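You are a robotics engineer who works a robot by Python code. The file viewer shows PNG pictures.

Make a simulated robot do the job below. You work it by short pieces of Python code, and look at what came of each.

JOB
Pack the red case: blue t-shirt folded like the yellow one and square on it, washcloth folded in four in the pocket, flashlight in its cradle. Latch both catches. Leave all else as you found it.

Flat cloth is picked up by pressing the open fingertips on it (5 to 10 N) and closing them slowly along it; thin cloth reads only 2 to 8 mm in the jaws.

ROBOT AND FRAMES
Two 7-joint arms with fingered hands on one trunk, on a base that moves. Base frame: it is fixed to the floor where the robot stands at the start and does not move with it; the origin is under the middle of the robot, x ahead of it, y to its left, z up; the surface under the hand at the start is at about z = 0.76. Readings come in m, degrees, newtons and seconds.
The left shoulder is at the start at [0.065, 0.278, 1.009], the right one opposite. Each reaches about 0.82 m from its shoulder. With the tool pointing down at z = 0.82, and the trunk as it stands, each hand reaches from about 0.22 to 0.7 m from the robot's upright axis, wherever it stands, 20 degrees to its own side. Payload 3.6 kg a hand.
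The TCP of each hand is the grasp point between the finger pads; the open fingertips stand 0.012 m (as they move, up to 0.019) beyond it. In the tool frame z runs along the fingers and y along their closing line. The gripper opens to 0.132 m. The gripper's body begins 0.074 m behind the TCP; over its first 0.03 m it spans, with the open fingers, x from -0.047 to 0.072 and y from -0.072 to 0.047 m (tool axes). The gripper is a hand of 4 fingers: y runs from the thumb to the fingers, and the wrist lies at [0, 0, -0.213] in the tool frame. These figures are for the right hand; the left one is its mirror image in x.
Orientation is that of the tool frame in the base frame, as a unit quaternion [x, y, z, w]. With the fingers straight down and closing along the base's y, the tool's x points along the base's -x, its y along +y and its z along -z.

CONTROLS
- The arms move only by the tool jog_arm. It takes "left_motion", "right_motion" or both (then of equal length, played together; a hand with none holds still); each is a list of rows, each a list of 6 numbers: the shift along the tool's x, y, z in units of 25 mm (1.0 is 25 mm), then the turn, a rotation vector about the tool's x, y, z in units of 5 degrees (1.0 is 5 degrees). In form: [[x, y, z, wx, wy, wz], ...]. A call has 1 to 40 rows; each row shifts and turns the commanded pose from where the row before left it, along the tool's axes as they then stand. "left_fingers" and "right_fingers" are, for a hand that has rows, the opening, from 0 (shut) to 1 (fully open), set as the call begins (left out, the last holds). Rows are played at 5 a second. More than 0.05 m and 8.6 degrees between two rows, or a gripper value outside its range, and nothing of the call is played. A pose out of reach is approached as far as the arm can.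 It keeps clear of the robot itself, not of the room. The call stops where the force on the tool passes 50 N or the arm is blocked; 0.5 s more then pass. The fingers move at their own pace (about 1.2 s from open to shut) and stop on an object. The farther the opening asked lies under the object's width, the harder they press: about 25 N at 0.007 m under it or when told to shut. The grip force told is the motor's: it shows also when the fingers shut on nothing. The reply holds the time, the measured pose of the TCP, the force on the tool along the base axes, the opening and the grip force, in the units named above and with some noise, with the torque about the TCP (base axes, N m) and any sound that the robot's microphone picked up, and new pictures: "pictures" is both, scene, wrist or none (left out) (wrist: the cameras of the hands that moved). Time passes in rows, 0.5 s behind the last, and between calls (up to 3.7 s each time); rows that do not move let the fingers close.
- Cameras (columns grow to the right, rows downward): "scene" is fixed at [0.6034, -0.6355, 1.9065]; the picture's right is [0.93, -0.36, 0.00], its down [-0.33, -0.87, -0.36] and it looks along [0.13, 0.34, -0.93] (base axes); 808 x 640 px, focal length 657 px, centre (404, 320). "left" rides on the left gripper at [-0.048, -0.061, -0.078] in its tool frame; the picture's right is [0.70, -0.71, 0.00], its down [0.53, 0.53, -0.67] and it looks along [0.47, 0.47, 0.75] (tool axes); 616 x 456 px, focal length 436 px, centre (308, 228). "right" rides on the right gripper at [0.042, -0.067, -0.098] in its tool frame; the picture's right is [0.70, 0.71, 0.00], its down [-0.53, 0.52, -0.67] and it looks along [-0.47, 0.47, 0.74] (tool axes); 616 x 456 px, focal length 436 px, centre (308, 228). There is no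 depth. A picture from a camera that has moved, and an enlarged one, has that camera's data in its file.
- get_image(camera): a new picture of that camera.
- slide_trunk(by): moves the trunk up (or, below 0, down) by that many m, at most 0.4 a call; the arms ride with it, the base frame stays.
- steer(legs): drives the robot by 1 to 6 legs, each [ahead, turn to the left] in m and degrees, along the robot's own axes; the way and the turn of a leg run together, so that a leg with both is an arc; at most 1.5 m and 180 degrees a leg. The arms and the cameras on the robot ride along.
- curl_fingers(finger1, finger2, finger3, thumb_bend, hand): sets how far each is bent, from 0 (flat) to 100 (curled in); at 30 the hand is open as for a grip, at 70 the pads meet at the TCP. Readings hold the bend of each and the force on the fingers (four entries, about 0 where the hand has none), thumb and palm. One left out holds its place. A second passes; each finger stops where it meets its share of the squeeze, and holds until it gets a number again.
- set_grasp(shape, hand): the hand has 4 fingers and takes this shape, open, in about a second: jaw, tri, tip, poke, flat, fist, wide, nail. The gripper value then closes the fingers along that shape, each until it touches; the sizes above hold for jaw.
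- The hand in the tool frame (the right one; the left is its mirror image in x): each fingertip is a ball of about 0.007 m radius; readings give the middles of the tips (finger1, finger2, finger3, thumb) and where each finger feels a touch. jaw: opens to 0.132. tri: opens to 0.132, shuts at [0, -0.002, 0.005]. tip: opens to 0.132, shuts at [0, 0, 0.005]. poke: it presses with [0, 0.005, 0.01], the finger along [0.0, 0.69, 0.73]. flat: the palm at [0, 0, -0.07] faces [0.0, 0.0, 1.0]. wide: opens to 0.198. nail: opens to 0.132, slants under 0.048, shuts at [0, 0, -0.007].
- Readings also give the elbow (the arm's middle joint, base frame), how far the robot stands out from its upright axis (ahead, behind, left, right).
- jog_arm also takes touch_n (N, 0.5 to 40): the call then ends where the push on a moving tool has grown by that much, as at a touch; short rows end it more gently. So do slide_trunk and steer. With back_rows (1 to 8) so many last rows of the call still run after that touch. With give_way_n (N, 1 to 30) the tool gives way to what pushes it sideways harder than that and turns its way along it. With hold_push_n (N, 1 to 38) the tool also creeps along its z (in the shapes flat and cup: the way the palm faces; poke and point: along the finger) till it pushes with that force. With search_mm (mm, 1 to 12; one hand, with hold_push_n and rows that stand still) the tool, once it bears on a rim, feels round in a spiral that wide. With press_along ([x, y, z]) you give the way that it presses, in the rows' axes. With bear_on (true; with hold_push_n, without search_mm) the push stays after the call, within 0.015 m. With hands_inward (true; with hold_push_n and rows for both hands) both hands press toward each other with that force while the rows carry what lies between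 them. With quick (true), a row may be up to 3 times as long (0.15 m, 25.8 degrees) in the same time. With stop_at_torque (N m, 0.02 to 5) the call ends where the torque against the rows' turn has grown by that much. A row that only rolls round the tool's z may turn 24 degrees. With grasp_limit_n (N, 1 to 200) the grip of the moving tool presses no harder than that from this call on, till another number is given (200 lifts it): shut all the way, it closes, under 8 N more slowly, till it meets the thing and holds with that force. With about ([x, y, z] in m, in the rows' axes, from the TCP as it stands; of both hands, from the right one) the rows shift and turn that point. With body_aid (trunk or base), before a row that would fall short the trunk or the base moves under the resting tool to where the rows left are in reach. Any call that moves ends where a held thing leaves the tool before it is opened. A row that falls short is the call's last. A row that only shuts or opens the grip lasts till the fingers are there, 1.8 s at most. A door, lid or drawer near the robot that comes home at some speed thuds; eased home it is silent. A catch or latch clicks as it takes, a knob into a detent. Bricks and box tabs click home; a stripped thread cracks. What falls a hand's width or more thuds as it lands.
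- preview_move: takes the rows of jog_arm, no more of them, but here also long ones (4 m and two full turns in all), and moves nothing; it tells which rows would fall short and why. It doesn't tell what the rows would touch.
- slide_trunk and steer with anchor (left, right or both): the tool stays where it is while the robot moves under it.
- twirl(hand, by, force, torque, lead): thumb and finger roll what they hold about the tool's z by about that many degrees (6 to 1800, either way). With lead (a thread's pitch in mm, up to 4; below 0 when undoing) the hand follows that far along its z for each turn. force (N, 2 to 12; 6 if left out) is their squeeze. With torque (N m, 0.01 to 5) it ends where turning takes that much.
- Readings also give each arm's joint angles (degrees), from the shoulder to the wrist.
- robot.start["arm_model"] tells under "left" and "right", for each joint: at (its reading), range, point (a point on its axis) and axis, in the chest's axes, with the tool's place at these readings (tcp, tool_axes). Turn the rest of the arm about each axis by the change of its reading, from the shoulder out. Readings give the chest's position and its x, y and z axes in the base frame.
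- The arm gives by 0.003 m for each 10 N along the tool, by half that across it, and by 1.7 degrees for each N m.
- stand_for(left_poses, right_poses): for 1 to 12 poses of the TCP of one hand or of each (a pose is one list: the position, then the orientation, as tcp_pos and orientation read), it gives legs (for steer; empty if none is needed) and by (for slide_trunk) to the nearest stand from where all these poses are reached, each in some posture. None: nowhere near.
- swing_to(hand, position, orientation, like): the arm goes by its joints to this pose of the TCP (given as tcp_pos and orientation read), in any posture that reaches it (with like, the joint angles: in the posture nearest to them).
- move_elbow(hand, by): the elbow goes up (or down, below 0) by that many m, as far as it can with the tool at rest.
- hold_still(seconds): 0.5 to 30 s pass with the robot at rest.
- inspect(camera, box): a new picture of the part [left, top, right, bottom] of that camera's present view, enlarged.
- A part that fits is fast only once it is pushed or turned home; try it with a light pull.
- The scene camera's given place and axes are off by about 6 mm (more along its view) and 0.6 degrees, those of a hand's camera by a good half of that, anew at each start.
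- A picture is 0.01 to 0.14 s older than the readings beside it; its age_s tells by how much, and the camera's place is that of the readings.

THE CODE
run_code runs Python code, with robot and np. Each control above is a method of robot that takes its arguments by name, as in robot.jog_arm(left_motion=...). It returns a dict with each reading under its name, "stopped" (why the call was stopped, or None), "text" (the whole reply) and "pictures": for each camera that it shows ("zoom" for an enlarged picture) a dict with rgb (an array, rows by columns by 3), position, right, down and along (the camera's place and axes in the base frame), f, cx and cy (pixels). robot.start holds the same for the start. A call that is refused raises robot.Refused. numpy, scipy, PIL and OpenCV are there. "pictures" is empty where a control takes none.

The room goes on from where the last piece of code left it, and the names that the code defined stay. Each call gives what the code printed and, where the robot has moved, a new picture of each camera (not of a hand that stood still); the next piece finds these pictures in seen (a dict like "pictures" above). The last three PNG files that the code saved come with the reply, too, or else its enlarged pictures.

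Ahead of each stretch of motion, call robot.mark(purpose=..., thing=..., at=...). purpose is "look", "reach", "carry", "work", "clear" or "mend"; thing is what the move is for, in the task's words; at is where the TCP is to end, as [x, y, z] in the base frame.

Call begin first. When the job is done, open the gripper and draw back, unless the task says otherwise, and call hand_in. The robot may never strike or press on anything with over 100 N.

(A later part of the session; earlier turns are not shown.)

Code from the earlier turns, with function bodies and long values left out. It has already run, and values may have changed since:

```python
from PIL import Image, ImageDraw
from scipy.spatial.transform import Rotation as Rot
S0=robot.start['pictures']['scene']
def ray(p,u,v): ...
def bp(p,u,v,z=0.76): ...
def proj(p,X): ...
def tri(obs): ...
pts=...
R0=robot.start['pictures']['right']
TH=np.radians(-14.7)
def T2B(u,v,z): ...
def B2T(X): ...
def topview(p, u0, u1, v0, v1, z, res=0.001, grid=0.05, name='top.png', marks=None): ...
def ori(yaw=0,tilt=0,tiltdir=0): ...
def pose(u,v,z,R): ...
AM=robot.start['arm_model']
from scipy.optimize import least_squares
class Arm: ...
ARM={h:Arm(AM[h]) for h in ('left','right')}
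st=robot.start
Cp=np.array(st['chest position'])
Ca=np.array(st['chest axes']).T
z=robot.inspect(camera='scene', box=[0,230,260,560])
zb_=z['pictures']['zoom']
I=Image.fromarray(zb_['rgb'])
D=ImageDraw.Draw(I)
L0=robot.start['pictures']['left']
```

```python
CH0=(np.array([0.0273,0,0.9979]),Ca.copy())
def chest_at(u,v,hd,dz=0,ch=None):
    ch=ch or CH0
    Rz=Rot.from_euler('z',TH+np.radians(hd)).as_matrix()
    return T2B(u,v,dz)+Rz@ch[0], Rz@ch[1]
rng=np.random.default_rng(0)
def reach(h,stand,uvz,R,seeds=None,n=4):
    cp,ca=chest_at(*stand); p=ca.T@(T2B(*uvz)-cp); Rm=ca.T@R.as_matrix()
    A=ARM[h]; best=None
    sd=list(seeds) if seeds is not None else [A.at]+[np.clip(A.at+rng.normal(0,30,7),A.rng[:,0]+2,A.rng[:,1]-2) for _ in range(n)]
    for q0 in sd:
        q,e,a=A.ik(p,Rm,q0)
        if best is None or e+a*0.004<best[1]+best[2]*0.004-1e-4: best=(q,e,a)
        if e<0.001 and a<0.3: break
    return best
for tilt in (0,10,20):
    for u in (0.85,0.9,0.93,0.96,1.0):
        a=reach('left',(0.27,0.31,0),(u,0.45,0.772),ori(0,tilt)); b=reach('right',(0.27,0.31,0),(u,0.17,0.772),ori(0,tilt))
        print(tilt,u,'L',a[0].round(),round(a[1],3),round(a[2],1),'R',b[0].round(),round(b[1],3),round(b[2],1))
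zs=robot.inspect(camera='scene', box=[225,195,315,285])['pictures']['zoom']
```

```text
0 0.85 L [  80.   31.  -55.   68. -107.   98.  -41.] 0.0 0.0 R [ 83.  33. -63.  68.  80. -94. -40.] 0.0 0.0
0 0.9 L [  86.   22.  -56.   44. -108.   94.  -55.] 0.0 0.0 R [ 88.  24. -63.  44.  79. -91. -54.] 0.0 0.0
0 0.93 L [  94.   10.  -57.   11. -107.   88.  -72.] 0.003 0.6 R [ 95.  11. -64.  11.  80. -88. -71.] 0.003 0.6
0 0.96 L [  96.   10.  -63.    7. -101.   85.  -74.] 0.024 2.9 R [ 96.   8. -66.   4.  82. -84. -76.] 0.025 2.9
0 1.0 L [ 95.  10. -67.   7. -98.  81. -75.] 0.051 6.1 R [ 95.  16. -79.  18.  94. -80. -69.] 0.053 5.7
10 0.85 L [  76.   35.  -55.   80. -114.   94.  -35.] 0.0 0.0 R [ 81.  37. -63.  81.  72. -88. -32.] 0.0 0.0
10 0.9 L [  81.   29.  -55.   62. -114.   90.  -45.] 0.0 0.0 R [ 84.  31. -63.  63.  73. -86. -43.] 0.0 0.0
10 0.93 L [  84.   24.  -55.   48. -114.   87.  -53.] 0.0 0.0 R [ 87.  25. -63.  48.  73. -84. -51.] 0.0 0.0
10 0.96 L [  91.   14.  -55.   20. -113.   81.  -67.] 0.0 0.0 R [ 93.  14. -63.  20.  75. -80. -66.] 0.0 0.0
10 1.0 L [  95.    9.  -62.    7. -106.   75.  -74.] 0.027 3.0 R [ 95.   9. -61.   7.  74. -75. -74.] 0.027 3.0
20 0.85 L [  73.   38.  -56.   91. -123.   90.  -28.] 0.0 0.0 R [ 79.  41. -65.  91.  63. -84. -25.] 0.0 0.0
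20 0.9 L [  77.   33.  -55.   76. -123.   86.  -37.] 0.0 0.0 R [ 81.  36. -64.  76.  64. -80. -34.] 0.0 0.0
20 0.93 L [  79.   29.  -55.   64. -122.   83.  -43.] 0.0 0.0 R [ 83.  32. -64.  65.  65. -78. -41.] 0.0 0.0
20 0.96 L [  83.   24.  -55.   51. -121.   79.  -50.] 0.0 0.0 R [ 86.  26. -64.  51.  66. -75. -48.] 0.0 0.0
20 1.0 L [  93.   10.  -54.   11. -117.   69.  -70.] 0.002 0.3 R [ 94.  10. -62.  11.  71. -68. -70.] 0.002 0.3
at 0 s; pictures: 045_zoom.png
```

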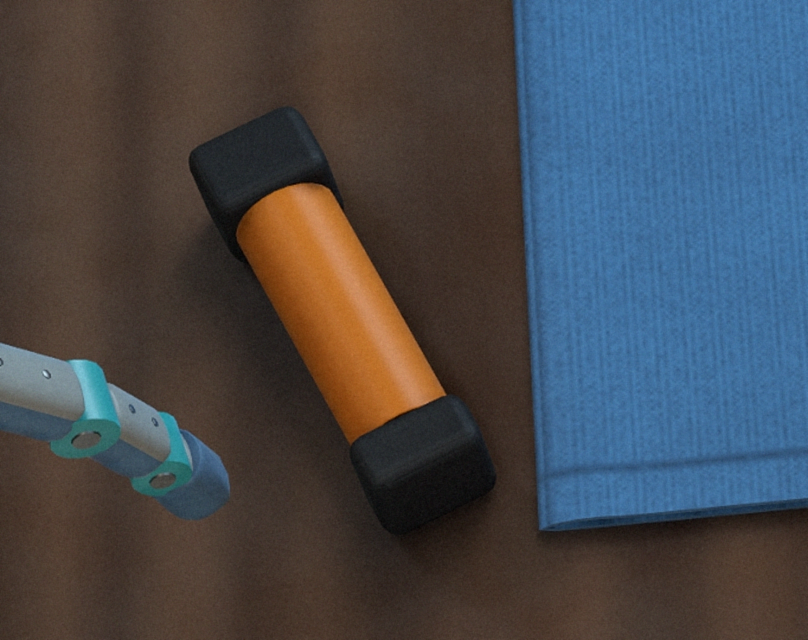

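```python
LAST={'r':robot.start}
def upd(r):
    d=dict(LAST['r']); d.update({k:v for k,v in r.items() if v is not None or k=='stopped'}); LAST['r']=d; return r
def stand():
    x,y,h=LAST['r']['robot x, y, heading']; t=B2T([x,y,0]); return np.array([t[0],t[1],h-np.degrees(TH)])
def tcp(h):
    r=LAST['r']; return B2T(r[h+'_tcp_pos']), Rot.from_quat(r[h+'_orientation'])
def show(r=None,hands=('left','right'),more=False):
    r0=r; r=LAST['r']
    print('t',r['clock'],'stopped',r['stopped'],'stand',stand().round(3),'chest',r['chest position'],r['chest axes'][0])
    for h in hands:
        p,R=tcp(h); Rt=Rot.from_euler('z',-TH)*R; zt=Rt.apply([0,0,1]); yt=Rt.apply([0,1,0])
        print(' ',h,p.round(4),'z',zt.round(2),'yaw',round(np.degrees(np.arctan2(-yt[0],yt[1])),1),'F',B2T(r[h+'_contact_force']).round(1),'w',r[h+'_gripper_width'],'g',r[h+'_grip_force'],'q',r[h+'_joint angles'])
        if more: print('     bend',r[h+'_bend'],'ff',r[h+'_finger forces'],'tips',r[h+'_fingertips'],'elbow',B2T(r[h+'_elbow']).round(3))
    if r0 is not None:
        for k in r0:
            if k not in robot.start and k not in('text','pictures'): print('   ',k,r0[k])
def mark(purpose,thing,uvz): robot.mark(purpose=purpose,thing=thing,at=[round(float(x),3) for x in T2B(*uvz)])
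mark('reach','blue t-shirt',(0.53,0.45,0.78))
r=upd(robot.steer(legs=[[0,47.0]]))
print(r['text']); show(r)
pr=robot.get_image(camera='right'); pl=robot.get_image(camera='left')
```

```text
clock: 3.2
left_tcp_pos: [0.0743, 0.3929, 0.9308]
left_orientation: [-0.394, 0.919, 0.002, 0.001]
left_contact_force: [0.2, 0.2, -0.1]
left_torque: [-0.02, 0.02, -0.01]
left_gripper_width: 0.132
left_grip_force: 0.1
left_shape: jaw
left_bend: [30.0, 30.0, 30.0, 30.0]
left_finger forces: [0.0, 0.0, 0.0, 0.0, 0.0, 0.0]
left_fingertips: [[-0.0725, -0.0001, 0.0049], [0.0, 0.0731, 0.0052], [0.073, 0.0001, 0.0045], [0.0006, -0.0731, 0.0057]]
left_joint angles: [74.6, 69.0, -31.3, 131.5, -68.4, 112.5, -7.3]
left_elbow: [-0.1532, 0.525, 1.0261]
right_tcp_pos: [0.442, 0.2262, 1.0038]
right_orientation: [-0.396, 0.918, -0.002, -0.002]
right_contact_force: [0.0, 0.0, 0.1]
right_torque: [0.01, 0.01, 0.0]
right_gripper_width: 0.132
right_grip_force: 0.0
right_shape: jaw
right_bend: [30.0, 30.0, 30.0, 30.0]
right_finger forces: [0.0, 0.0, 0.0, 0.0, 0.1, 0.0]
right_fingertips: [[0.0719, -0.0002, 0.0048], [-0.0001, 0.0727, 0.0049], [-0.0727, -0.0001, 0.0052], [0.0002, -0.0737, 0.0053]]
right_joint angles: [101.7, 42.7, -51.2, 88.1, 101.9, -115.2, -18.2]
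right_elbow: [0.5402, -0.0151, 1.0909]
trunk travel left (down, up): [-0.275, 0.401]
robot x, y, heading: [0.0287, -0.0267, 46.2]
stands out: [0.55, 0.26, 0.58, 0.44]
chest position: [0.0481, -0.0074, 0.9976]
chest axes: [[0.6838, 0.7203, -0.1161], [-0.7252, 0.6885, 0.0], [0.0799, 0.0842, 0.9932]]
t 3.2 stopped None stand [ 0.035 -0.019 60.9  ] chest [0.0481, -0.0074, 0.9976] [0.6838, 0.7203, -0.1161]
  left [-0.0278  0.3989  0.9308] z [-0.  0. -1.] yaw 61.1 F [ 0.1  0.2 -0.1] w 0.132 g 0.1 q [74.6, 69.0, -31.3, 131.5, -68.4, 112.5, -7.3]
  right [0.3701 0.331  1.0038] z [-0.   -0.01 -1.  ] yaw 61.4 F [0.  0.  0.1] w 0.132 g 0.0 q [101.7, 42.7, -51.2, 88.1, 101.9, -115.2, -18.2]
at 3 s; pictures: scene, right, left
```

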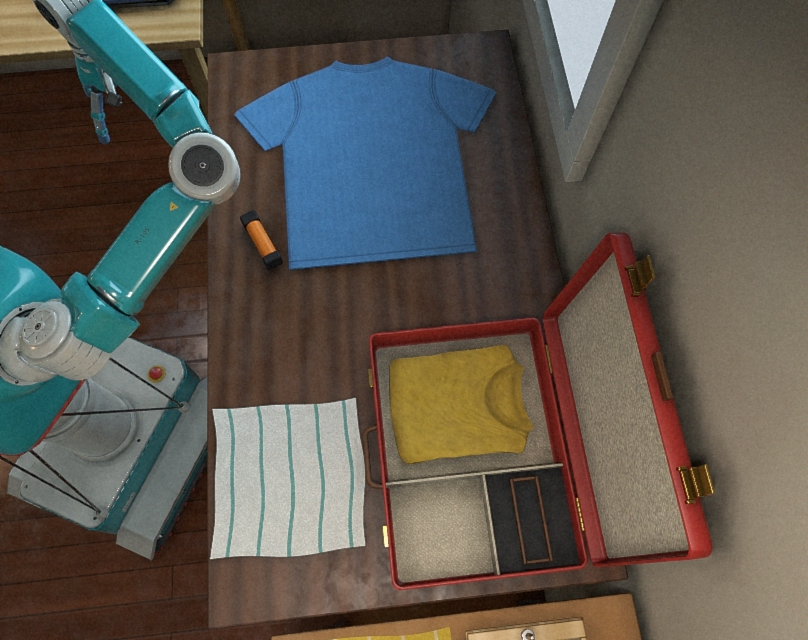

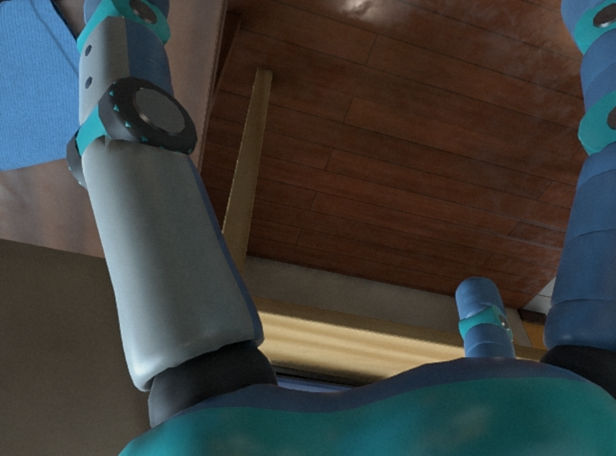

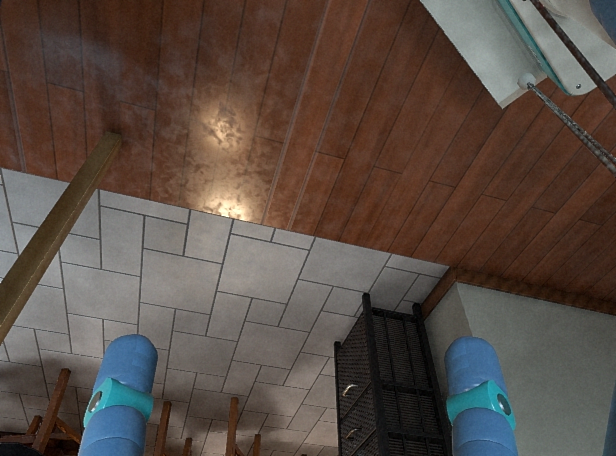

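```python
S1=seen['scene']; R1=seen['right']; L1=seen['left']
print('table leg',B2T(bp(R1,236,14,0)),'bench leg',B2T(bp(R1,264,70,0)))
def toRobot(X):
    x,y,h=LAST['r']['robot x, y, heading']; return Rot.from_euler('z',-h,degrees=True).apply(np.asarray(X)-[x,y,0])
for n,(u,v) in dict(stayF=(184,406),stayR=(98,513),cornF=(207,378),cornR=(152,558),cornR2=(116,543),top1=(128,337),top2=(197,372),top3=(110,532)).items():
    print(n,[toRobot(bp(S1,u,v,zz)).round(3) for zz in (0.1,0.15,0.2,0.25)])
print('L stay',[toRobot(bp(L1,527,82,zz)).round(3) for zz in (0.1,0.15,0.2,0.25)])
print('L corner',[toRobot(bp(L1,502,108,zz)).round(3) for zz in (0.1,0.15,0.2,0.25)])
z1=robot.inspect(camera='scene', box=[0,230,260,570])['pictures']['zoom']
I=Image.fromarray(z1['rgb']); D=ImageDraw.Draw(I)
x,y,h=LAST['r']['robot x, y, heading']; Rz=Rot.from_euler('z',h,degrees=True)
for (dx,dy),c in [((0,0),'yellow'),((0,-0.1),'orange'),((0.1,0),'magenta')]:
    for zz in np.arange(0,1.11,0.1):
        a=proj(z1,Rz.apply([dx,dy,zz])+[x,y,0]); D.ellipse([a[0]-3,a[1]-3,a[0]+3,a[1]+3],fill=c); D.text((a[0]+4,a[1]-12),'%.1f'%zz,fill=c)
I.save('ov.png')
z2=robot.inspect(camera='right', box=[150,0,350,200])['pictures']['zoom']
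Image.fromarray(np.clip((z2['rgb']/255.)**0.55*255,0,255).astype(np.uint8)).save('leg.png')
```

```text
table leg [0.477  0.6037 0.    ] bench leg [0.3849 0.7162 0.    ]
stayF [array([ 0.129, -0.095,  0.1  ]), array([ 0.124, -0.116,  0.15 ]), array([ 0.119, -0.136,  0.2  ]), array([ 0.115, -0.157,  0.25 ])]
stayR [array([-0.212, -0.03 ,  0.1  ]), array([-0.208, -0.052,  0.15 ]), array([-0.203, -0.074,  0.2  ]), array([-0.198, -0.097,  0.25 ])]
cornF [array([ 0.225, -0.115,  0.1  ]), array([ 0.218, -0.135,  0.15 ]), array([ 0.211, -0.155,  0.2  ]), array([ 0.203, -0.175,  0.25 ])]
cornR [array([-0.254, -0.219,  0.1  ]), array([-0.248, -0.236,  0.15 ]), array([-0.243, -0.253,  0.2  ]), array([-0.237, -0.27 ,  0.25 ])]
cornR2 [array([-0.259, -0.114,  0.1  ]), array([-0.253, -0.134,  0.15 ]), array([-0.247, -0.154,  0.2  ]), array([-0.241, -0.174,  0.25 ])]
top1 [array([0.245, 0.158, 0.1  ]), array([0.237, 0.131, 0.15 ]), array([0.23 , 0.103, 0.2  ]), array([0.222, 0.076, 0.25 ])]
top2 [array([ 0.23, -0.08,  0.1 ]), array([ 0.223, -0.101,  0.15 ]), array([ 0.215, -0.122,  0.2  ]), array([ 0.207, -0.143,  0.25 ])]
top3 [array([-0.241, -0.085,  0.1  ]), array([-0.236, -0.105,  0.15 ]), array([-0.23 , -0.126,  0.2  ]), array([-0.225, -0.147,  0.25 ])]
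L stay [array([-0.213,  0.152,  0.1  ]), array([-0.18 ,  0.156,  0.15 ]), array([-0.147,  0.159,  0.2  ]), array([-0.114,  0.162,  0.25 ])]
L corner [array([-0.23 ,  0.219,  0.1  ]), array([-0.196,  0.218,  0.15 ]), array([-0.162,  0.218,  0.2  ]), array([-0.128,  0.217,  0.25 ])]
at 3 s; pictures: ov.png, leg.png
```

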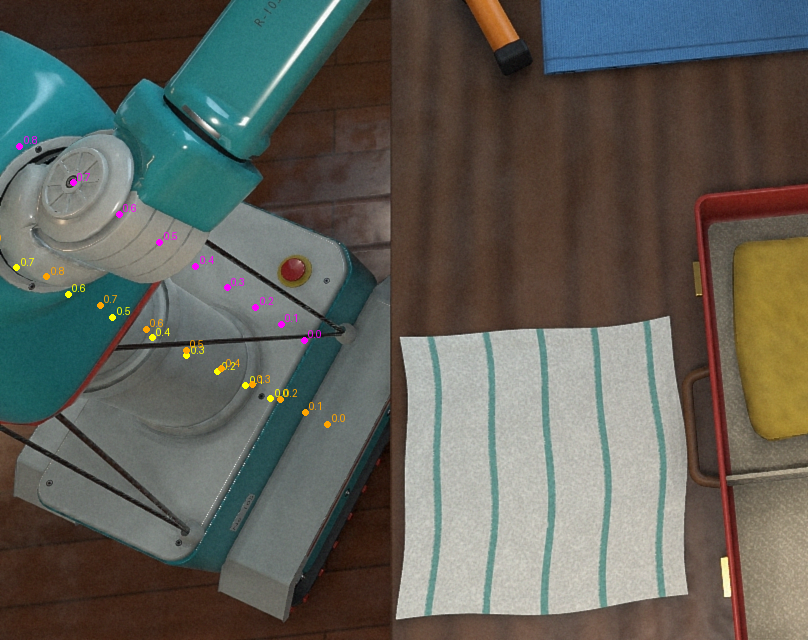

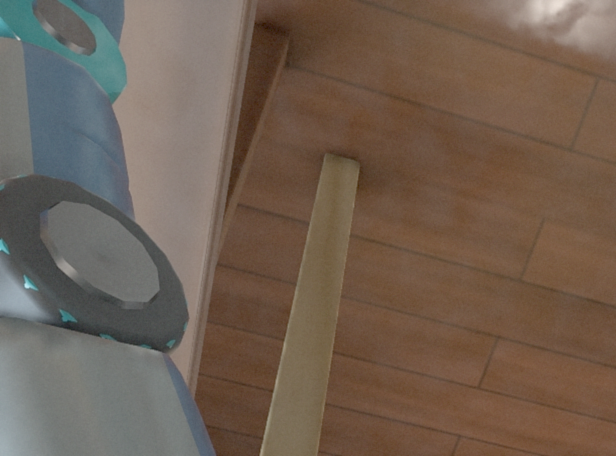

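```python
def seq(h,stand,poses,q0=None,pr=True):
    q=np.array(q0 if q0 is not None else LAST['r'][h+'_joint angles'])
    out=[]
    for (uvz,R) in poses:
        q,e,a=reach(h,stand,uvz,R,seeds=[q]); out.append((q,e,a))
        if pr: print('  ',h,np.round(uvz,3),q.round(),round(e,3),round(a,1))
    return out
for su in (0.16,0.19):
    print(su)
    seq('left',(su,0.30,0),[((0.534,0.467,0.85),ori(-14)),((0.534,0.467,0.78),ori(-14)),((0.434,0.467,0.81),ori(-14)),((0.57,0.48,0.91),ori(-14,15,180)),((0.71,0.49,0.79),ori(-14,30,180))])
    seq('right',(su,0.30,0),[((0.615,0.17,0.85),ori(45)),((0.615,0.17,0.78),ori(45)),((0.54,0.17,0.83),ori(45)),((0.60,0.17,0.84),ori(45,15,180)),((0.66,0.175,0.79),ori(45,30,180))])
# fingertips in start picture
def tipsW(r,h):
    return np.array(r[h+'_tcp_pos'])+Rot.from_quat(r[h+'_orientation']).apply(r[h+'_fingertips'])
I=Image.fromarray(S0['rgb']).crop((0,80,280,340)).resize((1120,1040),Image.BICUBIC); D=ImageDraw.Draw(I)
for h in ('left','right'):
    for a in proj(S0,tipsW(robot.start,h)):
        x=(a[0]-0)*4;y=(a[1]-80)*4; D.ellipse([x-18,y-18,x+18,y+18],outline='red')
I.save('cal.png')
```

```text
0.16
   left [0.534 0.467 0.85 ] [ 74.  49. -46. 125. -88. 109. -16.] 0.0 0.0
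   left [0.534 0.467 0.78 ] [ 66.  48. -52. 125. -99. 104. -19.] 0.0 0.0
   left [0.434 0.467 0.81 ] [ 64.  43. -45. 143. -90. 114.   2.] 0.005 1.0
   left [0.57 0.48 0.91] [ 84.  50. -49. 102. -71. 114. -28.] 0.0 0.0
   left [0.71 0.49 0.79] [ 91.  23. -72.  29. -80. 114. -78.] 0.0 0.0
   right [0.615 0.17  0.85 ] [  83.   43.  -55.  104.   89. -104.  -59.] 0.0 0.0
   right [0.615 0.17  0.78 ] [ 77.  42. -60. 104.  81. -98. -60.] 0.0 0.0
   right [0.54 0.17 0.83] [  79.   45.  -55.  121.   90. -103.  -45.] 0.0 0.0
   right [0.6  0.17 0.84] [  82.   40.  -56.   94.   99. -108.  -63.] 0.0 0.0
   right [0.66  0.175 0.79 ] [  85.   26.  -61.   54.   99. -114.  -87.] 0.0 0.0
0.19
   left [0.534 0.467 0.85 ] [ 74.  50. -46. 131. -86. 109. -10.] 0.0 0.0
   left [0.534 0.467 0.78 ] [ 65.  49. -52. 132. -98. 104. -14.] 0.0 0.0
   left [0.434 0.467 0.81 ] [ 66.  41. -47. 143. -87. 114.   7.] 0.021 4.0
   left [0.57 0.48 0.91] [ 82.  51. -46. 110. -69. 114. -22.] 0.0 0.0
   left [0.71 0.49 0.79] [ 85.  32. -65.  51. -80. 114. -65.] 0.0 0.0
   right [0.615 0.17  0.85 ] [  82.   45.  -55.  111.   90. -104.  -54.] 0.0 0.0
   right [0.615 0.17  0.78 ] [ 75.  43. -60. 111.  82. -99. -55.] 0.0 0.0
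   right [0.54 0.17 0.83] [  78.   45.  -54.  127.   91. -104.  -39.] 0.0 0.0
   right [0.6  0.17 0.84] [  80.   42.  -55.  101.  100. -108.  -57.] 0.0 0.0
   right [0.66  0.175 0.79 ] [  81.   30.  -60.   67.  101. -113.  -78.] 0.0 0.0
at 3 s; pictures: cal.png
```

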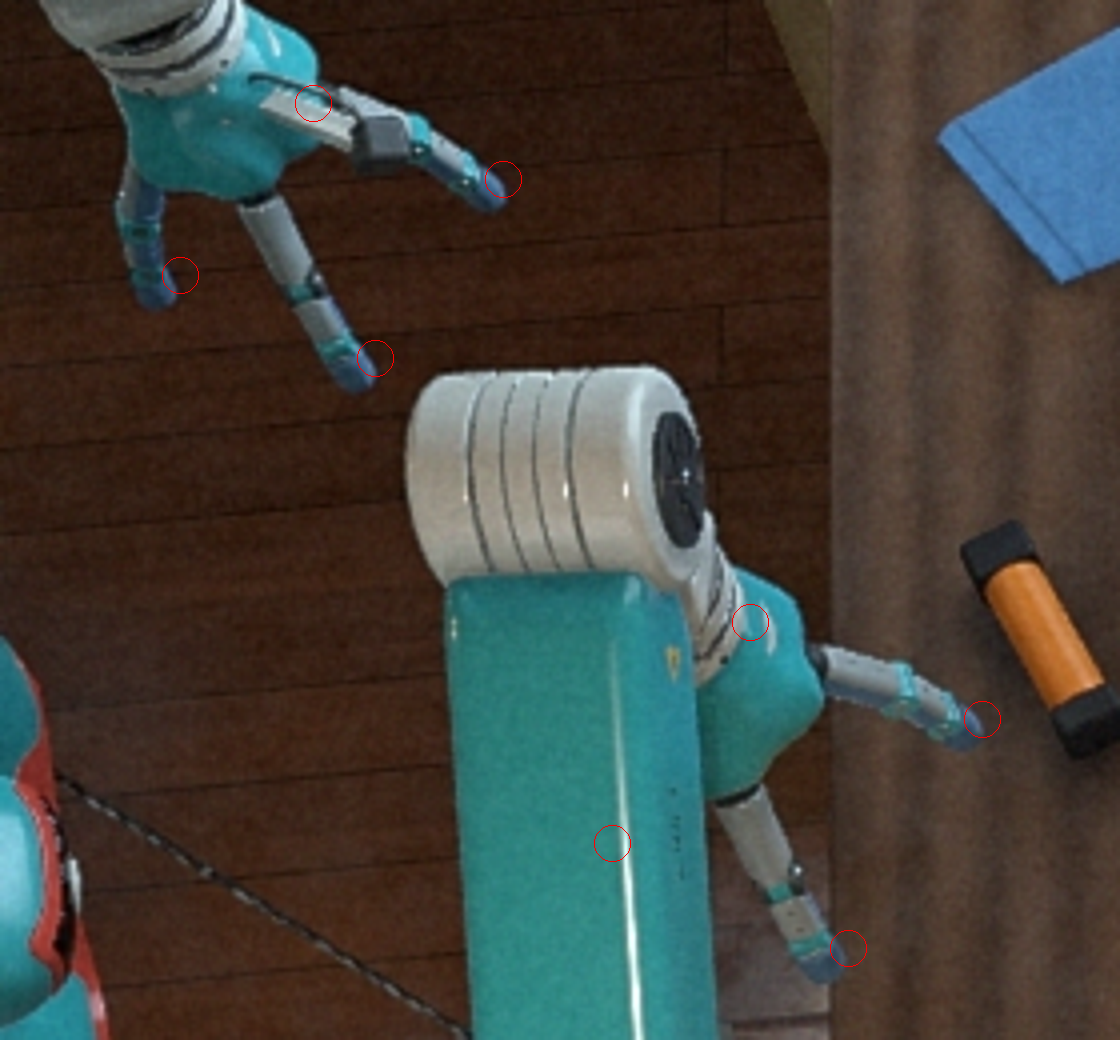

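```python
CAL=[]
tl=tipsW(robot.start,'left'); tr=tipsW(robot.start,'right')
def addcal(X,u,v,p=None,w=1.0):
    p=p or S0
    CAL.append((np.array(X),np.array([(u-p['cx'])/p['f'],(v-p['cy'])/p['f']]),w))
for X,(x,y) in [(tl[0],(488,193)),(tl[3],(354,372)),(tl[2],(156,290)),(tr[2],(963,732)),(tr[3],(822,963))]:
    addcal(X,x/4,y/4+80)
CORR=np.zeros(6)
def cc(p,c=None):
    c=CORR if c is None else c
    R=Rot.from_rotvec(c[:3]); q=dict(p)
    for k in('right','down','along'): q[k]=R.apply(S0[k])
    q['position']=S0['position']+c[3:]
    return q
def fitcal():
    global CORR
    def res(c):
        q=cc(S0,c); out=[]
        for X,n,w in CAL:
            a=proj(q,X); out+=list(w*((a-[q['cx'],q['cy']])-n*q['f'])/1.3)
        return np.r_[out,c[:3]/np.radians(0.45),c[3:]/0.005]
    s=least_squares(res,np.zeros(6)); CORR=s.x
    print('corr deg',np.degrees(CORR[:3]).round(2),'m',CORR[3:].round(4),'res px',(s.fun[:-6]*1.3).round(1))
fitcal()
for k,(u,v) in pts.items(): print(k,B2T(bp(cc(S0),u,v,0.763)))
q=cc(S0)
for a,b in [((289,269),(286,173)),((476,252),(36,295)),((283,146),(403,328))]:
    X,e=tri([(q,*a),(R0,*b)]); print(B2T(X),e)
```

```text
corr deg [ 0.18 -0.36 -0.08] m [ 0.003  -0.0004 -0.0003] res px [-1.2 -0.1  0.1 -0.1  0.7 -0.3 -0.5  0.3  1.1  0.1]
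tableTL [0.4417 0.6691 0.763 ]
tableTR [1.1191 0.6633 0.763 ]
tableBL [ 0.4416 -0.4938  0.763 ]
tableBR [ 1.1112 -0.4995  0.763 ]
hemL [0.5951 0.1163 0.763 ]
hemR [0.9592 0.1133 0.763 ]
pitL [0.5963 0.4025 0.763 ]
pitR [0.9637 0.4086 0.763 ]
slvL1 [0.4983 0.4929 0.763 ]
slvL2 [0.5565 0.3943 0.763 ]
slvR1 [1.0608 0.4908 0.763 ]
slvR2 [1.0001 0.3943 0.763 ]
shL [0.6255 0.5706 0.763 ]
shR [0.9316 0.5737 0.763 ]
colL [0.7206 0.6162 0.763 ]
colR [0.8403 0.6119 0.763 ]
wTL [ 0.4482 -0.1445  0.763 ]
wTR [ 0.7017 -0.1525  0.763 ]
wBL [ 0.4452 -0.3941  0.763 ]
wBR [ 0.6954 -0.4019  0.763 ]
fl1 [0.5217 0.2468 0.763 ]
fl2 [0.5687 0.1278 0.763 ]
[0.5951 0.1157 0.7609] [np.float64(0.0014574387237186726), np.float64(0.001457438723718662)]
[0.9606 0.1162 0.7548] [np.float64(0.0010573146139008563), np.float64(0.0010573146139007446)]
[0.5954 0.4078 0.7559] [np.float64(6.83270552131837e-05), np.float64(6.832705521337127e-05)]
at 3 s; pictures: none, as the robot has not moved
```

```python
mark('reach','blue t-shirt',(0.54,0.47,0.78))
r=upd(robot.steer(legs=[[0.315,0],[0,-61.5]]))
show(r)
```

```text
t 8.6 stopped None stand [ 0.191  0.312 -0.2  ] chest [0.2865, 0.2494, 0.9976] [0.9609, -0.2515, -0.116]
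  left [0.5221 0.569  0.9309] z [ 0.  0. -1.] yaw -0.0 F [ 0.1  0.1 -0.1] w 0.132 g 0.1 q [74.9, 68.7, -31.4, 131.5, -68.4, 112.5, -7.0]
  right [0.6543 0.1874 1.0038] z [-0.01 -0.   -1.  ] yaw 0.3 F [-0.1 -0.2  0.1] w 0.132 g 0.0 q [101.5, 43.0, -51.1, 88.5, 102.0, -115.2, -18.2]
at 9 s; pictures: scene, right, left
```

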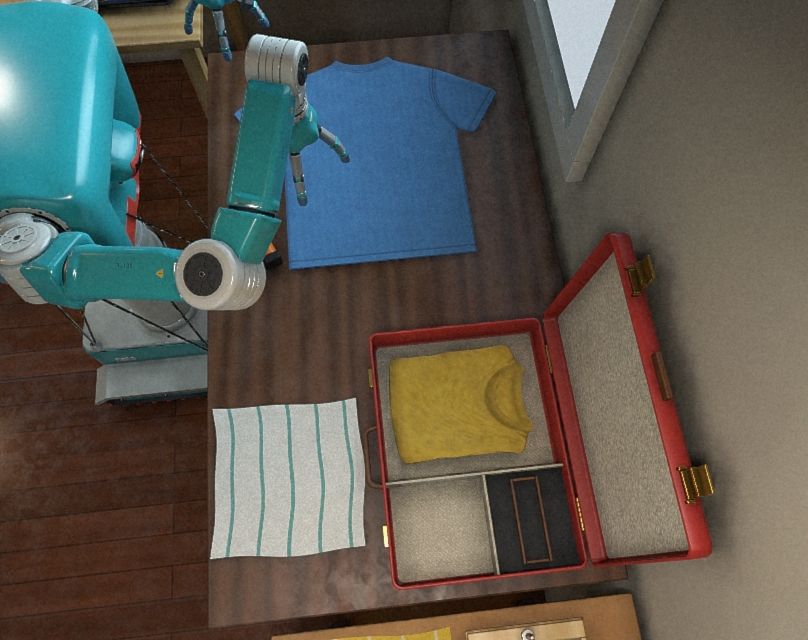

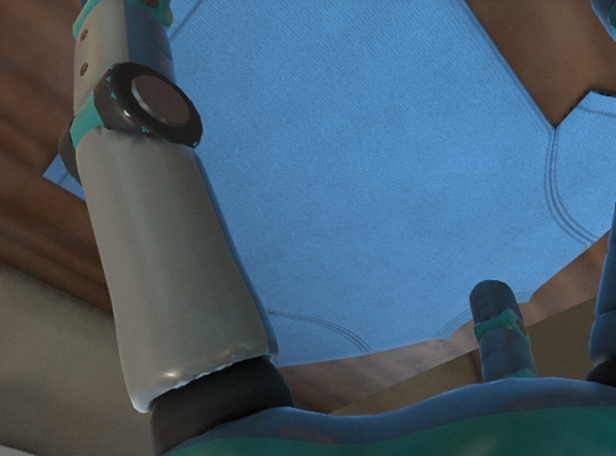

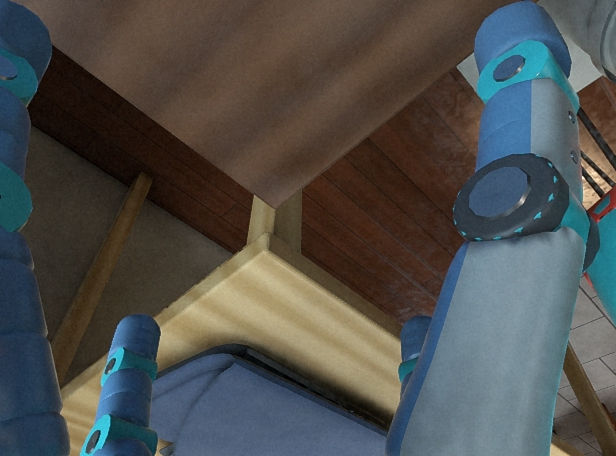

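```python
def calview(box,hands=('left','right'),name='cal.png'):
    zz=robot.inspect(camera='scene',box=box)['pictures']['zoom']; q=cc(zz)
    I=Image.fromarray(zz['rgb']); D=ImageDraw.Draw(I)
    for h in hands:
        for i,X in enumerate(tipsW(LAST['r'],h)):
            a=proj(q,X); rr=0.007*q['f']/np.linalg.norm(X-q['position'])
            D.ellipse([a[0]-rr,a[1]-rr,a[0]+rr,a[1]+rr],outline='red'); D.text((a[0]+rr,a[1]),h[0]+str(i),fill='red')
    I.save(name); return zz
zc1=calview([170,0,420,220])
R2=seen['right']; L2=seen['left']
print('R pit',B2T(bp(R2,555,129,0.762)),'cuff low',B2T(bp(R2,590,91,0.762)),'far cuff low',B2T(bp(R2,42,176,0.762)),'collar',B2T(bp(R2,531,303,0.762)))
print('L table corner',B2T(bp(L2,275,209,0.76)))
for zz in (0.7,0.75,0.8,0.85,0.9):
    print(zz,B2T(bp(cc(S0),133,243,zz)),B2T(bp(cc(S0),141,135,zz)), B2T(bp(L2,588,212,zz)))
```

```text
R pit [0.5955 0.4052 0.762 ] cuff low [0.5604 0.3918 0.762 ] far cuff low [0.9551 0.114  0.762 ] collar [0.7205 0.6152 0.762 ]
L table corner [0.442  0.6693 0.76  ]
0.7 [0.2697 0.2429 0.7   ] [0.2769 0.5134 0.7   ] [0.2019 0.5013 0.7   ]
0.75 [0.2896 0.2137 0.75  ] [0.2964 0.473  0.75  ] [0.2605 0.5017 0.75  ]
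0.8 [0.3094 0.1845 0.8   ] [0.3159 0.4326 0.8   ] [0.3191 0.502  0.8   ]
0.85 [0.3292 0.1553 0.85  ] [0.3354 0.3922 0.85  ] [0.3776 0.5024 0.85  ]
0.9 [0.349  0.1261 0.9   ] [0.355  0.3518 0.9   ] [0.4362 0.5028 0.9   ]
at 9 s; pictures: cal.png
```

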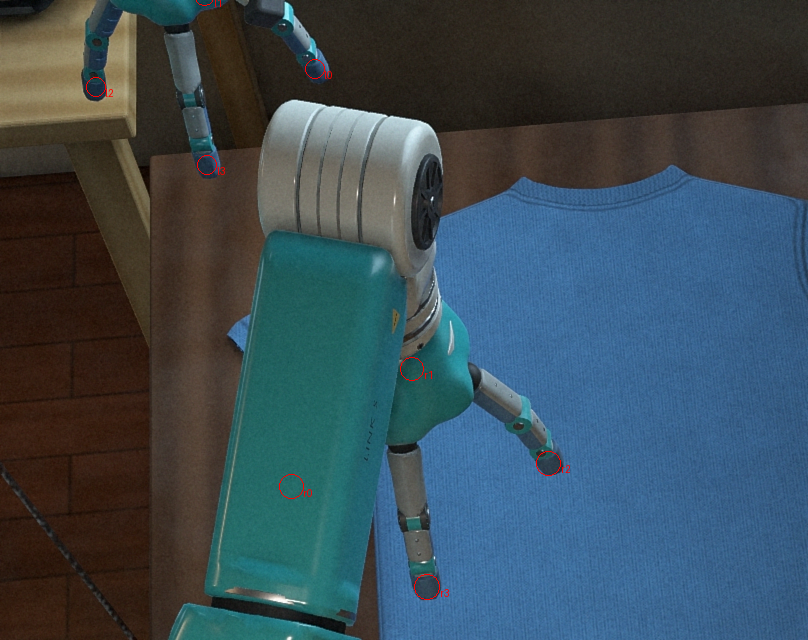

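```python
from scipy.interpolate import CubicSpline, PchipInterpolator
from scipy.spatial.transform import Slerp, RotationSpline
def curve(h,wps,smooth=True):
    """wps: list of (uvz,R or None); returns f(s in 0..1)->(uvz,R), and length in rows at full pace"""
    p0,Rc=tcp(h); P=[p0];Rs=[Rc]
    for p,R in wps:
        P.append(np.array(p,float)); Rs.append(R if R is not None else Rs[-1])
    P=np.array(P)
    d=[max(np.linalg.norm(P[i+1]-P[i]),(Rs[i+1]*Rs[i].inv()).magnitude()*0.2,1e-4) for i in range(len(P)-1)]
    t=np.r_[0,np.cumsum(d)]; L=t[-1]; t/=L
    fp=PchipInterpolator(t,P) if (smooth and len(P)>2) else (lambda s:np.array([np.interp(s,t,P[:,k]) for k in range(3)]))
    fr=Slerp(t,Rot.concatenate(Rs))
    return (lambda s:(np.array(fp(s)),fr(min(max(s,0),1)))),L
def to_rows(h,poses):
    p,R=tcp(h); rows=[]
    for pn,Rn in poses:
        dp=R.inv().apply(T2B(*(np.array(pn)-p))); dr=(R.inv()*Rn).as_rotvec(degrees=True)
        rows.append([float(x) for x in np.r_[dp/0.025,dr/5]]); p,R=np.array(pn),Rn
    return rows
def ease(n):
    w=np.ones(n)
    if n>=4: w[0]=w[-1]=0.5
    if n>=8: w[0]=w[-1]=0.35; w[1]=w[-2]=0.75
    return np.cumsum(w)/w.sum()
def op(w): return float(np.clip(w/0.132,0,1))
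def play(left=None,right=None,lw=None,rw=None,preview=True,dry=False,**kw):
    """left/right: lists of (uvz,R), one per row"""
    a={}
    if left is not None: a['left_motion']=to_rows('left',left)
    if right is not None: a['right_motion']=to_rows('right',right)
    for k,v in a.items():
        v=np.array(v); assert np.linalg.norm(v[:,:3],axis=1).max()<2 and np.linalg.norm(v[:,3:],axis=1).max()<1.72,(k,np.linalg.norm(v[:,:3],axis=1).max(),np.linalg.norm(v[:,3:],axis=1).max())
    if preview or dry:
        pv=robot.preview_move(**a)
        if dry: print(pv['text']); return pv
        LAST['pv']=pv
        if 'short' in pv['text'] and 'no row' not in pv['text'].lower() and 'none' not in pv['text'].lower():
            print('PREVIEW:',pv['text']); raise RuntimeError('preview')
    if lw is not None: a['left_fingers']=op(lw)
    if rw is not None: a['right_fingers']=op(rw)
    r=upd(robot.jog_arm(**a,**kw)); return r
def go(left=None,right=None,step=0.03,n=None,smooth=True,**kw):
    fs={h:curve(h,w,smooth) for h,w in (('left',left),('right',right)) if w is not None}
    L=max(v[1] for v in fs.values())
    if n is None:
        n=int(np.ceil(L/step)); n+= 2 if n>=6 else (1 if n>=3 else 0); n=max(n,1)
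    ps={h:[f(s) for s in ease(n)] for h,(f,_) in fs.items()}
    return play(ps.get('left'),ps.get('right'),**kw)
def still(hands,n=2,lw=None,rw=None,**kw):
    a={h+'_motion':[[0]*6]*n for h in hands}
    if lw is not None: a['left_fingers']=op(lw)
    if rw is not None: a['right_fingers']=op(rw)
    return upd(robot.jog_arm(**a,**kw))
GL=np.array([0.544,0.473]); GR=np.array([0.625,0.170])
wl=[((0.542,0.48,0.85),ori(-12)),((*GL,0.795),ori(-14))]
wr=[((0.626,0.171,0.86),ori(45)),((*GR,0.795),ori(45))]
pv=go(wl,wr,dry=True)
print({k:v for k,v in pv.items() if k not in('text','pictures')})
```

```text
every row is in reach
left fingertips at the last pose, as now bent (base frame): [[0.71, 0.285, 0.791], [0.681, 0.384, 0.791], [0.582, 0.355, 0.791], [0.611, 0.256, 0.791]]
right fingertips at the last pose, as now bent (base frame): [[0.585, -0.03, 0.791], [0.611, 0.068, 0.791], [0.71, 0.042, 0.792], [0.684, -0.057, 0.792]]
{'stopped': None, 'every row is in reach': '', 'left fingertips at the last pose, as now bent (base frame)': [[0.71, 0.285, 0.791], [0.681, 0.384, 0.791], [0.582, 0.355, 0.791], [0.611, 0.256, 0.791]], 'right fingertips at the last pose, as now bent (base frame)': [[0.585, -0.03, 0.791], [0.611, 0.068, 0.791], [0.71, 0.042, 0.792], [0.684, -0.057, 0.792]]}
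at 9 s; pictures: scene
```

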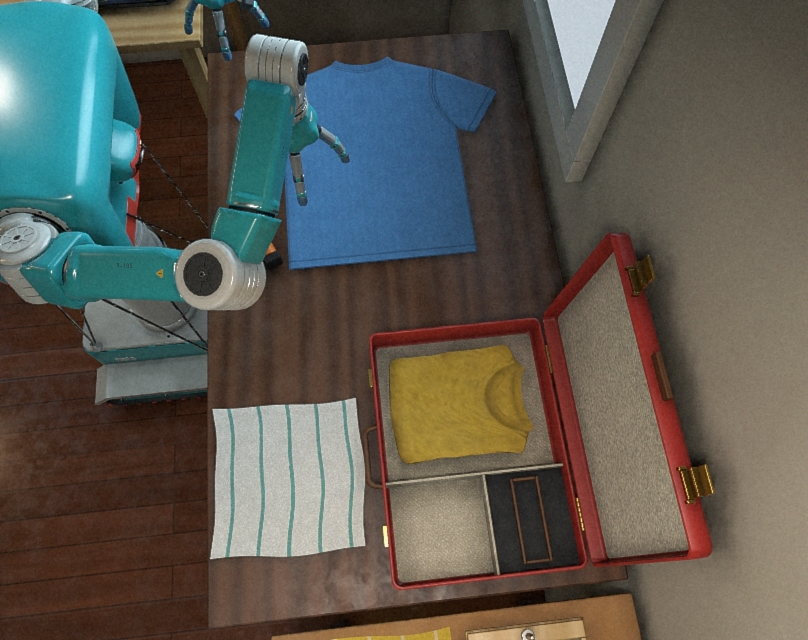

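```python
def play(left=None,right=None,lw=None,rw=None,preview=True,dry=False,**kw):
    a={}
    if left is not None: a['left_motion']=to_rows('left',left)
    if right is not None: a['right_motion']=to_rows('right',right)
    for k,v in a.items():
        v=np.array(v); assert np.linalg.norm(v[:,:3],axis=1).max()<2 and np.linalg.norm(v[:,3:],axis=1).max()<1.72,(k,np.linalg.norm(v[:,:3],axis=1).max(),np.linalg.norm(v[:,3:],axis=1).max())
    if preview or dry:
        pv=robot.preview_move(**a)
        if dry: print(len(next(iter(a.values()))),'rows:',pv['text'].split('left fingertips')[0].split('right fingertips')[0]); return pv
        if 'every row is in reach' not in pv['text']:
            print('PREVIEW:',pv['text']); raise RuntimeError('preview')
    if lw is not None: a['left_fingers']=op(lw)
    if rw is not None: a['right_fingers']=op(rw)
    return upd(robot.jog_arm(**a,**kw))
mark('reach','blue t-shirt',(*GL,0.78))
r=go(wl,wr,lw=0.056,rw=0.056)
show(r,more=True)
```

```text
t 11.5 stopped None stand [ 0.191  0.312 -0.2  ] chest [0.2867, 0.2492, 0.9972] [0.9608, -0.2515, -0.1166]
  left [0.5435 0.4734 0.7968] z [-0.    0.01 -1.  ] yaw -14.1 F [-0.3 -0.3 -0.6] w 0.0552 g 0.1 q [78.8, 53.5, -63.1, 128.8, -91.3, 94.6, -13.2]
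     bend [53.0, 53.0, 53.0, 53.0] ff [0.0, 0.0, 0.0, 0.1, 0.0, 0.0] tips [[-0.0341, -0.0002, 0.0047], [-0.0004, 0.0337, 0.0051], [0.0343, 0.0003, 0.0048], [0.0, -0.036, 0.0051]] elbow [0.518 0.76  0.99 ]
  right [0.625  0.17   0.7958] z [ 0.  0. -1.] yaw 45.1 F [0.3 0.4 0. ] w 0.0562 g 0.0 q [86.4, 50.1, -70.9, 110.1, 90.4, -89.0, -57.4]
     bend [53.0, 53.0, 53.0, 52.0] ff [0.1, 0.0, 0.0, 0.0, 0.0, 0.0] tips [[0.0342, -0.0003, 0.0047], [0.0001, 0.0351, 0.0048], [-0.035, 0.0005, 0.005], [0.0006, -0.035, 0.0052]] elbow [ 0.534 -0.105  1.016]
    left joints allow a turn about the tool's z of [150.0, -180.0]
    right joints allow a turn about the tool's z of [230.0, -110.0]
at 12 s; pictures: scene, right, left
```

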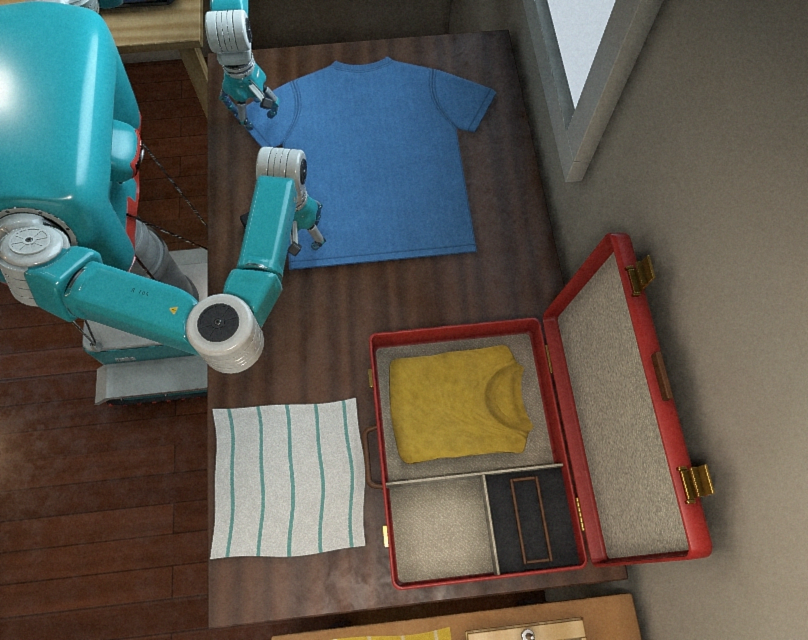

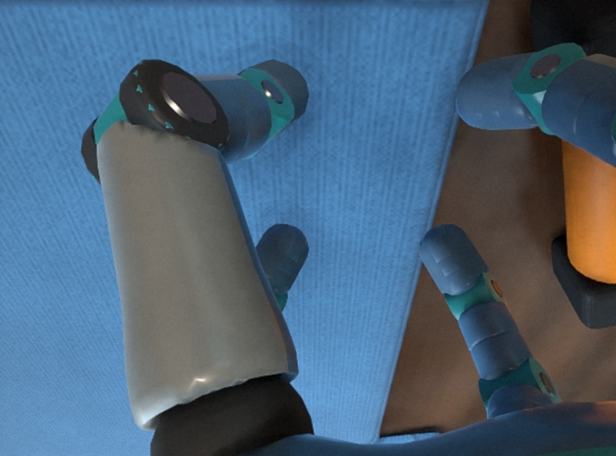

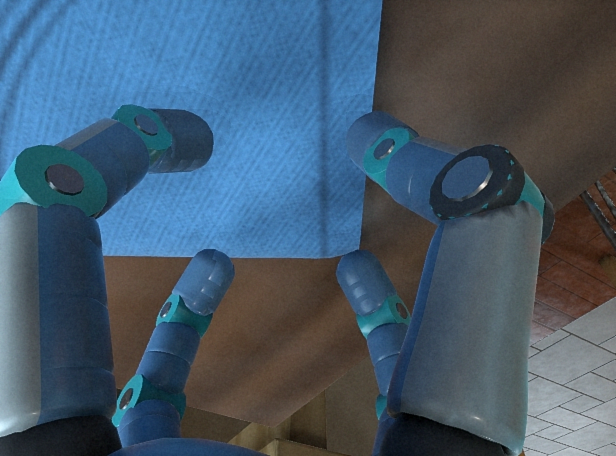

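```python
def landing(h,z=0.762,name=None,pic=None,extra=None):
    p=pic or robot.get_image(camera=h)['pictures'][h]
    I=Image.fromarray(p['rgb']); D=ImageDraw.Draw(I)
    for X in tipsW(LAST['r'],h):
        a=proj(p,X); D.ellipse([a[0]-3,a[1]-3,a[0]+3,a[1]+3],fill='yellow')
        X=X.copy(); X[2]=z; a=proj(p,X); rr=0.007*p['f']/np.linalg.norm(X-p['position']); D.ellipse([a[0]-rr,a[1]-rr,a[0]+rr,a[1]+rr],outline='red',width=2)
    I.save(name or h+'_land.png'); return p
pl=landing('left'); pr=landing('right')
print('R edge',B2T(bp(pr,488,2,0.762)),B2T(bp(pr,378,436,0.762)))
print('L corner',B2T(bp(pl,358,250,0.762)),B2T(bp(pl,382,2,0.762)),B2T(bp(pl,105,255,0.762)))
```

```text
R edge [0.5977 0.1317 0.762 ] [0.5984 0.3968 0.762 ]
L corner [0.4962 0.4953 0.762 ] [0.5455 0.4153 0.762 ] [0.5848 0.5521 0.762 ]
at 12 s; pictures: left_land.png, right_land.png
```

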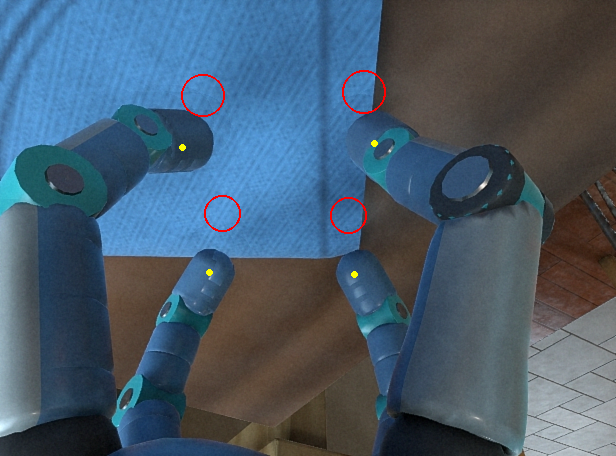

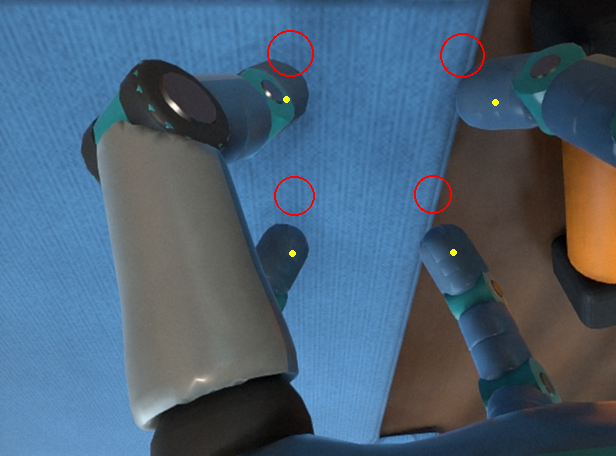

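```python
r=go([((0.5445,0.473,0.781),ori(-14))],[((0.627,0.170,0.781),ori(45))],n=2)
show(r)
r=still(['left','right'],4,hold_push_n=7)
show(r,more=True); print(r['text'][-600:])
```

```text
t 13.0 stopped None stand [ 0.191  0.312 -0.2  ] chest [0.2868, 0.2492, 0.9972] [0.9608, -0.2514, -0.1166]
  left [0.5447 0.4725 0.7807] z [ 0. -0. -1.] yaw -14.1 F [-0.3  0.  -0.2] w 0.0552 g 0.0 q [77.0, 53.2, -64.3, 128.9, -94.4, 93.1, -13.6]
  right [0.6263 0.1704 0.7815] z [ 0.  0. -1.] yaw 45.1 F [ 0.3 -0.   0.1] w 0.0562 g 0.1 q [85.1, 49.5, -71.7, 109.6, 88.6, -87.9, -57.6]
    left joints allow a turn about the tool's z of [160.0, -190.0]
    right joints allow a turn about the tool's z of [230.0, -110.0]
t 14.2 stopped None stand [ 0.191  0.312 -0.2  ] chest [0.2857, 0.2494, 0.9974] [0.961, -0.2514, -0.1155]
  left [0.5442 0.4726 0.7759] z [ 0.01 -0.01 -1.  ] yaw -14.0 F [-0.1 -0.   7.6] w 0.0556 g 0.1 q [76.4, 53.1, -64.8, 128.8, -95.3, 92.8, -13.7]
     bend [53.0, 53.0, 53.0, 53.0] ff [0.0, 0.0, 0.0, 0.0, 0.0, 0.1] tips [[-0.0341, -0.0002, 0.0047], [-0.0004, 0.0337, 0.0051], [0.0343, 0.0003, 0.0048], [0.0, -0.036, 0.0051]] elbow [0.516 0.762 0.977]
  right [0.6269 0.1704 0.7726] z [ 0.  0. -1.] yaw 45.2 F [-0.6 -1.   5.9] w 0.0566 g 0.1 q [84.2, 49.1, -72.2, 109.3, 87.5, -87.1, -57.8]
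     bend [53.0, 53.0, 53.0, 52.0] ff [0.0, 0.0, 0.0, 0.0, 0.0, 0.0] tips [[0.0342, -0.0003, 0.0047], [0.0001, 0.0351, 0.0048], [-0.0332, -0.0003, 0.0053], [0.0006, -0.035, 0.0052]] elbow [ 0.535 -0.104  1.002]
    left_mean force [-0.45, -0.01, 3.56]
    right_mean force [0.34, -0.2, 1.5]
    left joints allow a turn about the tool's z of [160.0, -190.0]
    right joints allow a turn about the tool's z of [230.0, -110.0]
0342, -0.0003, 0.0047], [0.0001, 0.0351, 0.0048], [-0.0332, -0.0003, 0.0053], [0.0006, -0.035, 0.0052]]
right_joint angles: [84.2, 49.1, -72.2, 109.3, 87.5, -87.1, -57.8]
right_elbow: [0.4909, -0.2361, 1.0019]
left joints allow a turn about the tool's z of: [160.0, -190.0]
right joints allow a turn about the tool's z of: [230.0, -110.0]
trunk travel left (down, up): [-0.275, 0.401]
robot x, y, heading: [0.2638, 0.2536, -14.9]
stands out: [0.49, 0.26, 0.51, 0.48]
chest position: [0.2857, 0.2494, 0.9974]
chest axes: [[0.961, -0.2514, -0.1155], [0.2531, 0.9674, 0.0001], [0.1118, -0.0293, 0.9933]]
at 14 s; pictures: scene, right, left
```

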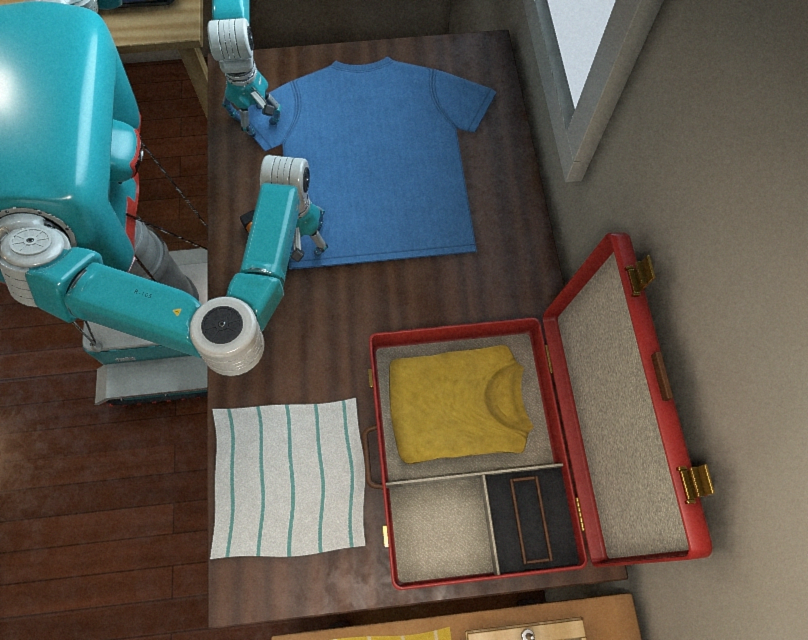

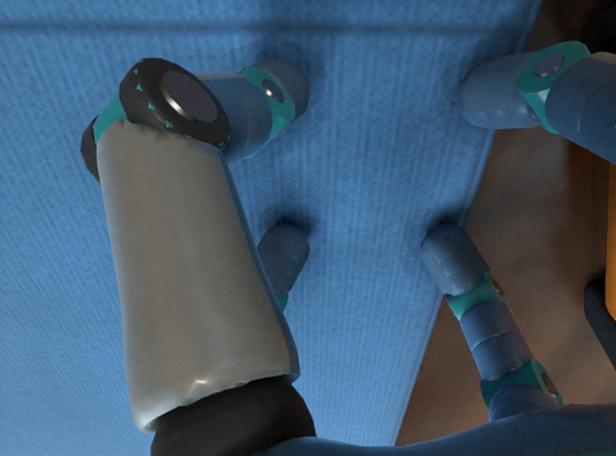

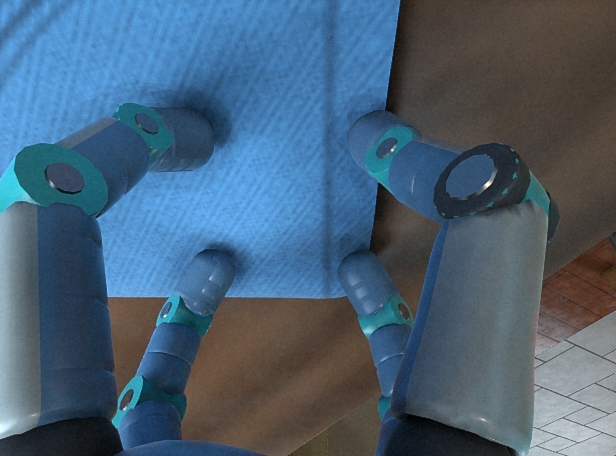

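```python
mark('work','blue t-shirt',(*GL,0.776))
r=still(['left','right'],7,lw=0,rw=0,hold_push_n=7,grasp_limit_n=7.5)
show(r,more=True)
```

```text
t 16.1 stopped None stand [ 0.191  0.312 -0.2  ] chest [0.2858, 0.2496, 0.9973] [0.961, -0.2514, -0.1156]
  left [0.5448 0.4722 0.7761] z [ 0.01 -0.01 -1.  ] yaw -14.1 F [ 0.5 -1.2  7.1] w 0.0138 g 0.0 q [76.4, 53.0, -64.7, 128.8, -95.4, 92.7, -13.7]
     bend [64.0, 65.0, 64.0, 67.0] ff [0.0, 0.0, 0.0, 0.1, 0.0, 0.0] tips [[-0.0154, 0.0009, 0.006], [-0.0003, 0.0145, 0.0048], [0.0159, 0.0002, 0.0047], [0.0004, -0.0122, 0.0052]] elbow [0.516 0.761 0.977]
  right [0.6269 0.1715 0.7734] z [ 0.    0.01 -1.  ] yaw 45.2 F [ 0.5  1.9 10.2] w 0.0094 g 0.0 q [84.2, 49.2, -72.1, 109.4, 87.4, -87.0, -57.8]
     bend [66.0, 65.0, 63.0, 68.0] ff [0.1, 0.0, 0.0, 0.0, 0.0, 0.1] tips [[0.0128, 0.0, 0.0063], [-0.0008, 0.0139, 0.0062], [-0.0169, 0.0002, 0.0064], [0.0002, -0.0113, 0.0066]] elbow [ 0.535 -0.105  1.002]
    left_mean force [-0.07, -0.69, 6.98]
    right_mean force [0.6, 0.8, 7.09]
    left joints allow a turn about the tool's z of [160.0, -190.0]
    right joints allow a turn about the tool's z of [230.0, -110.0]
at 16 s; pictures: scene, right, left
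```

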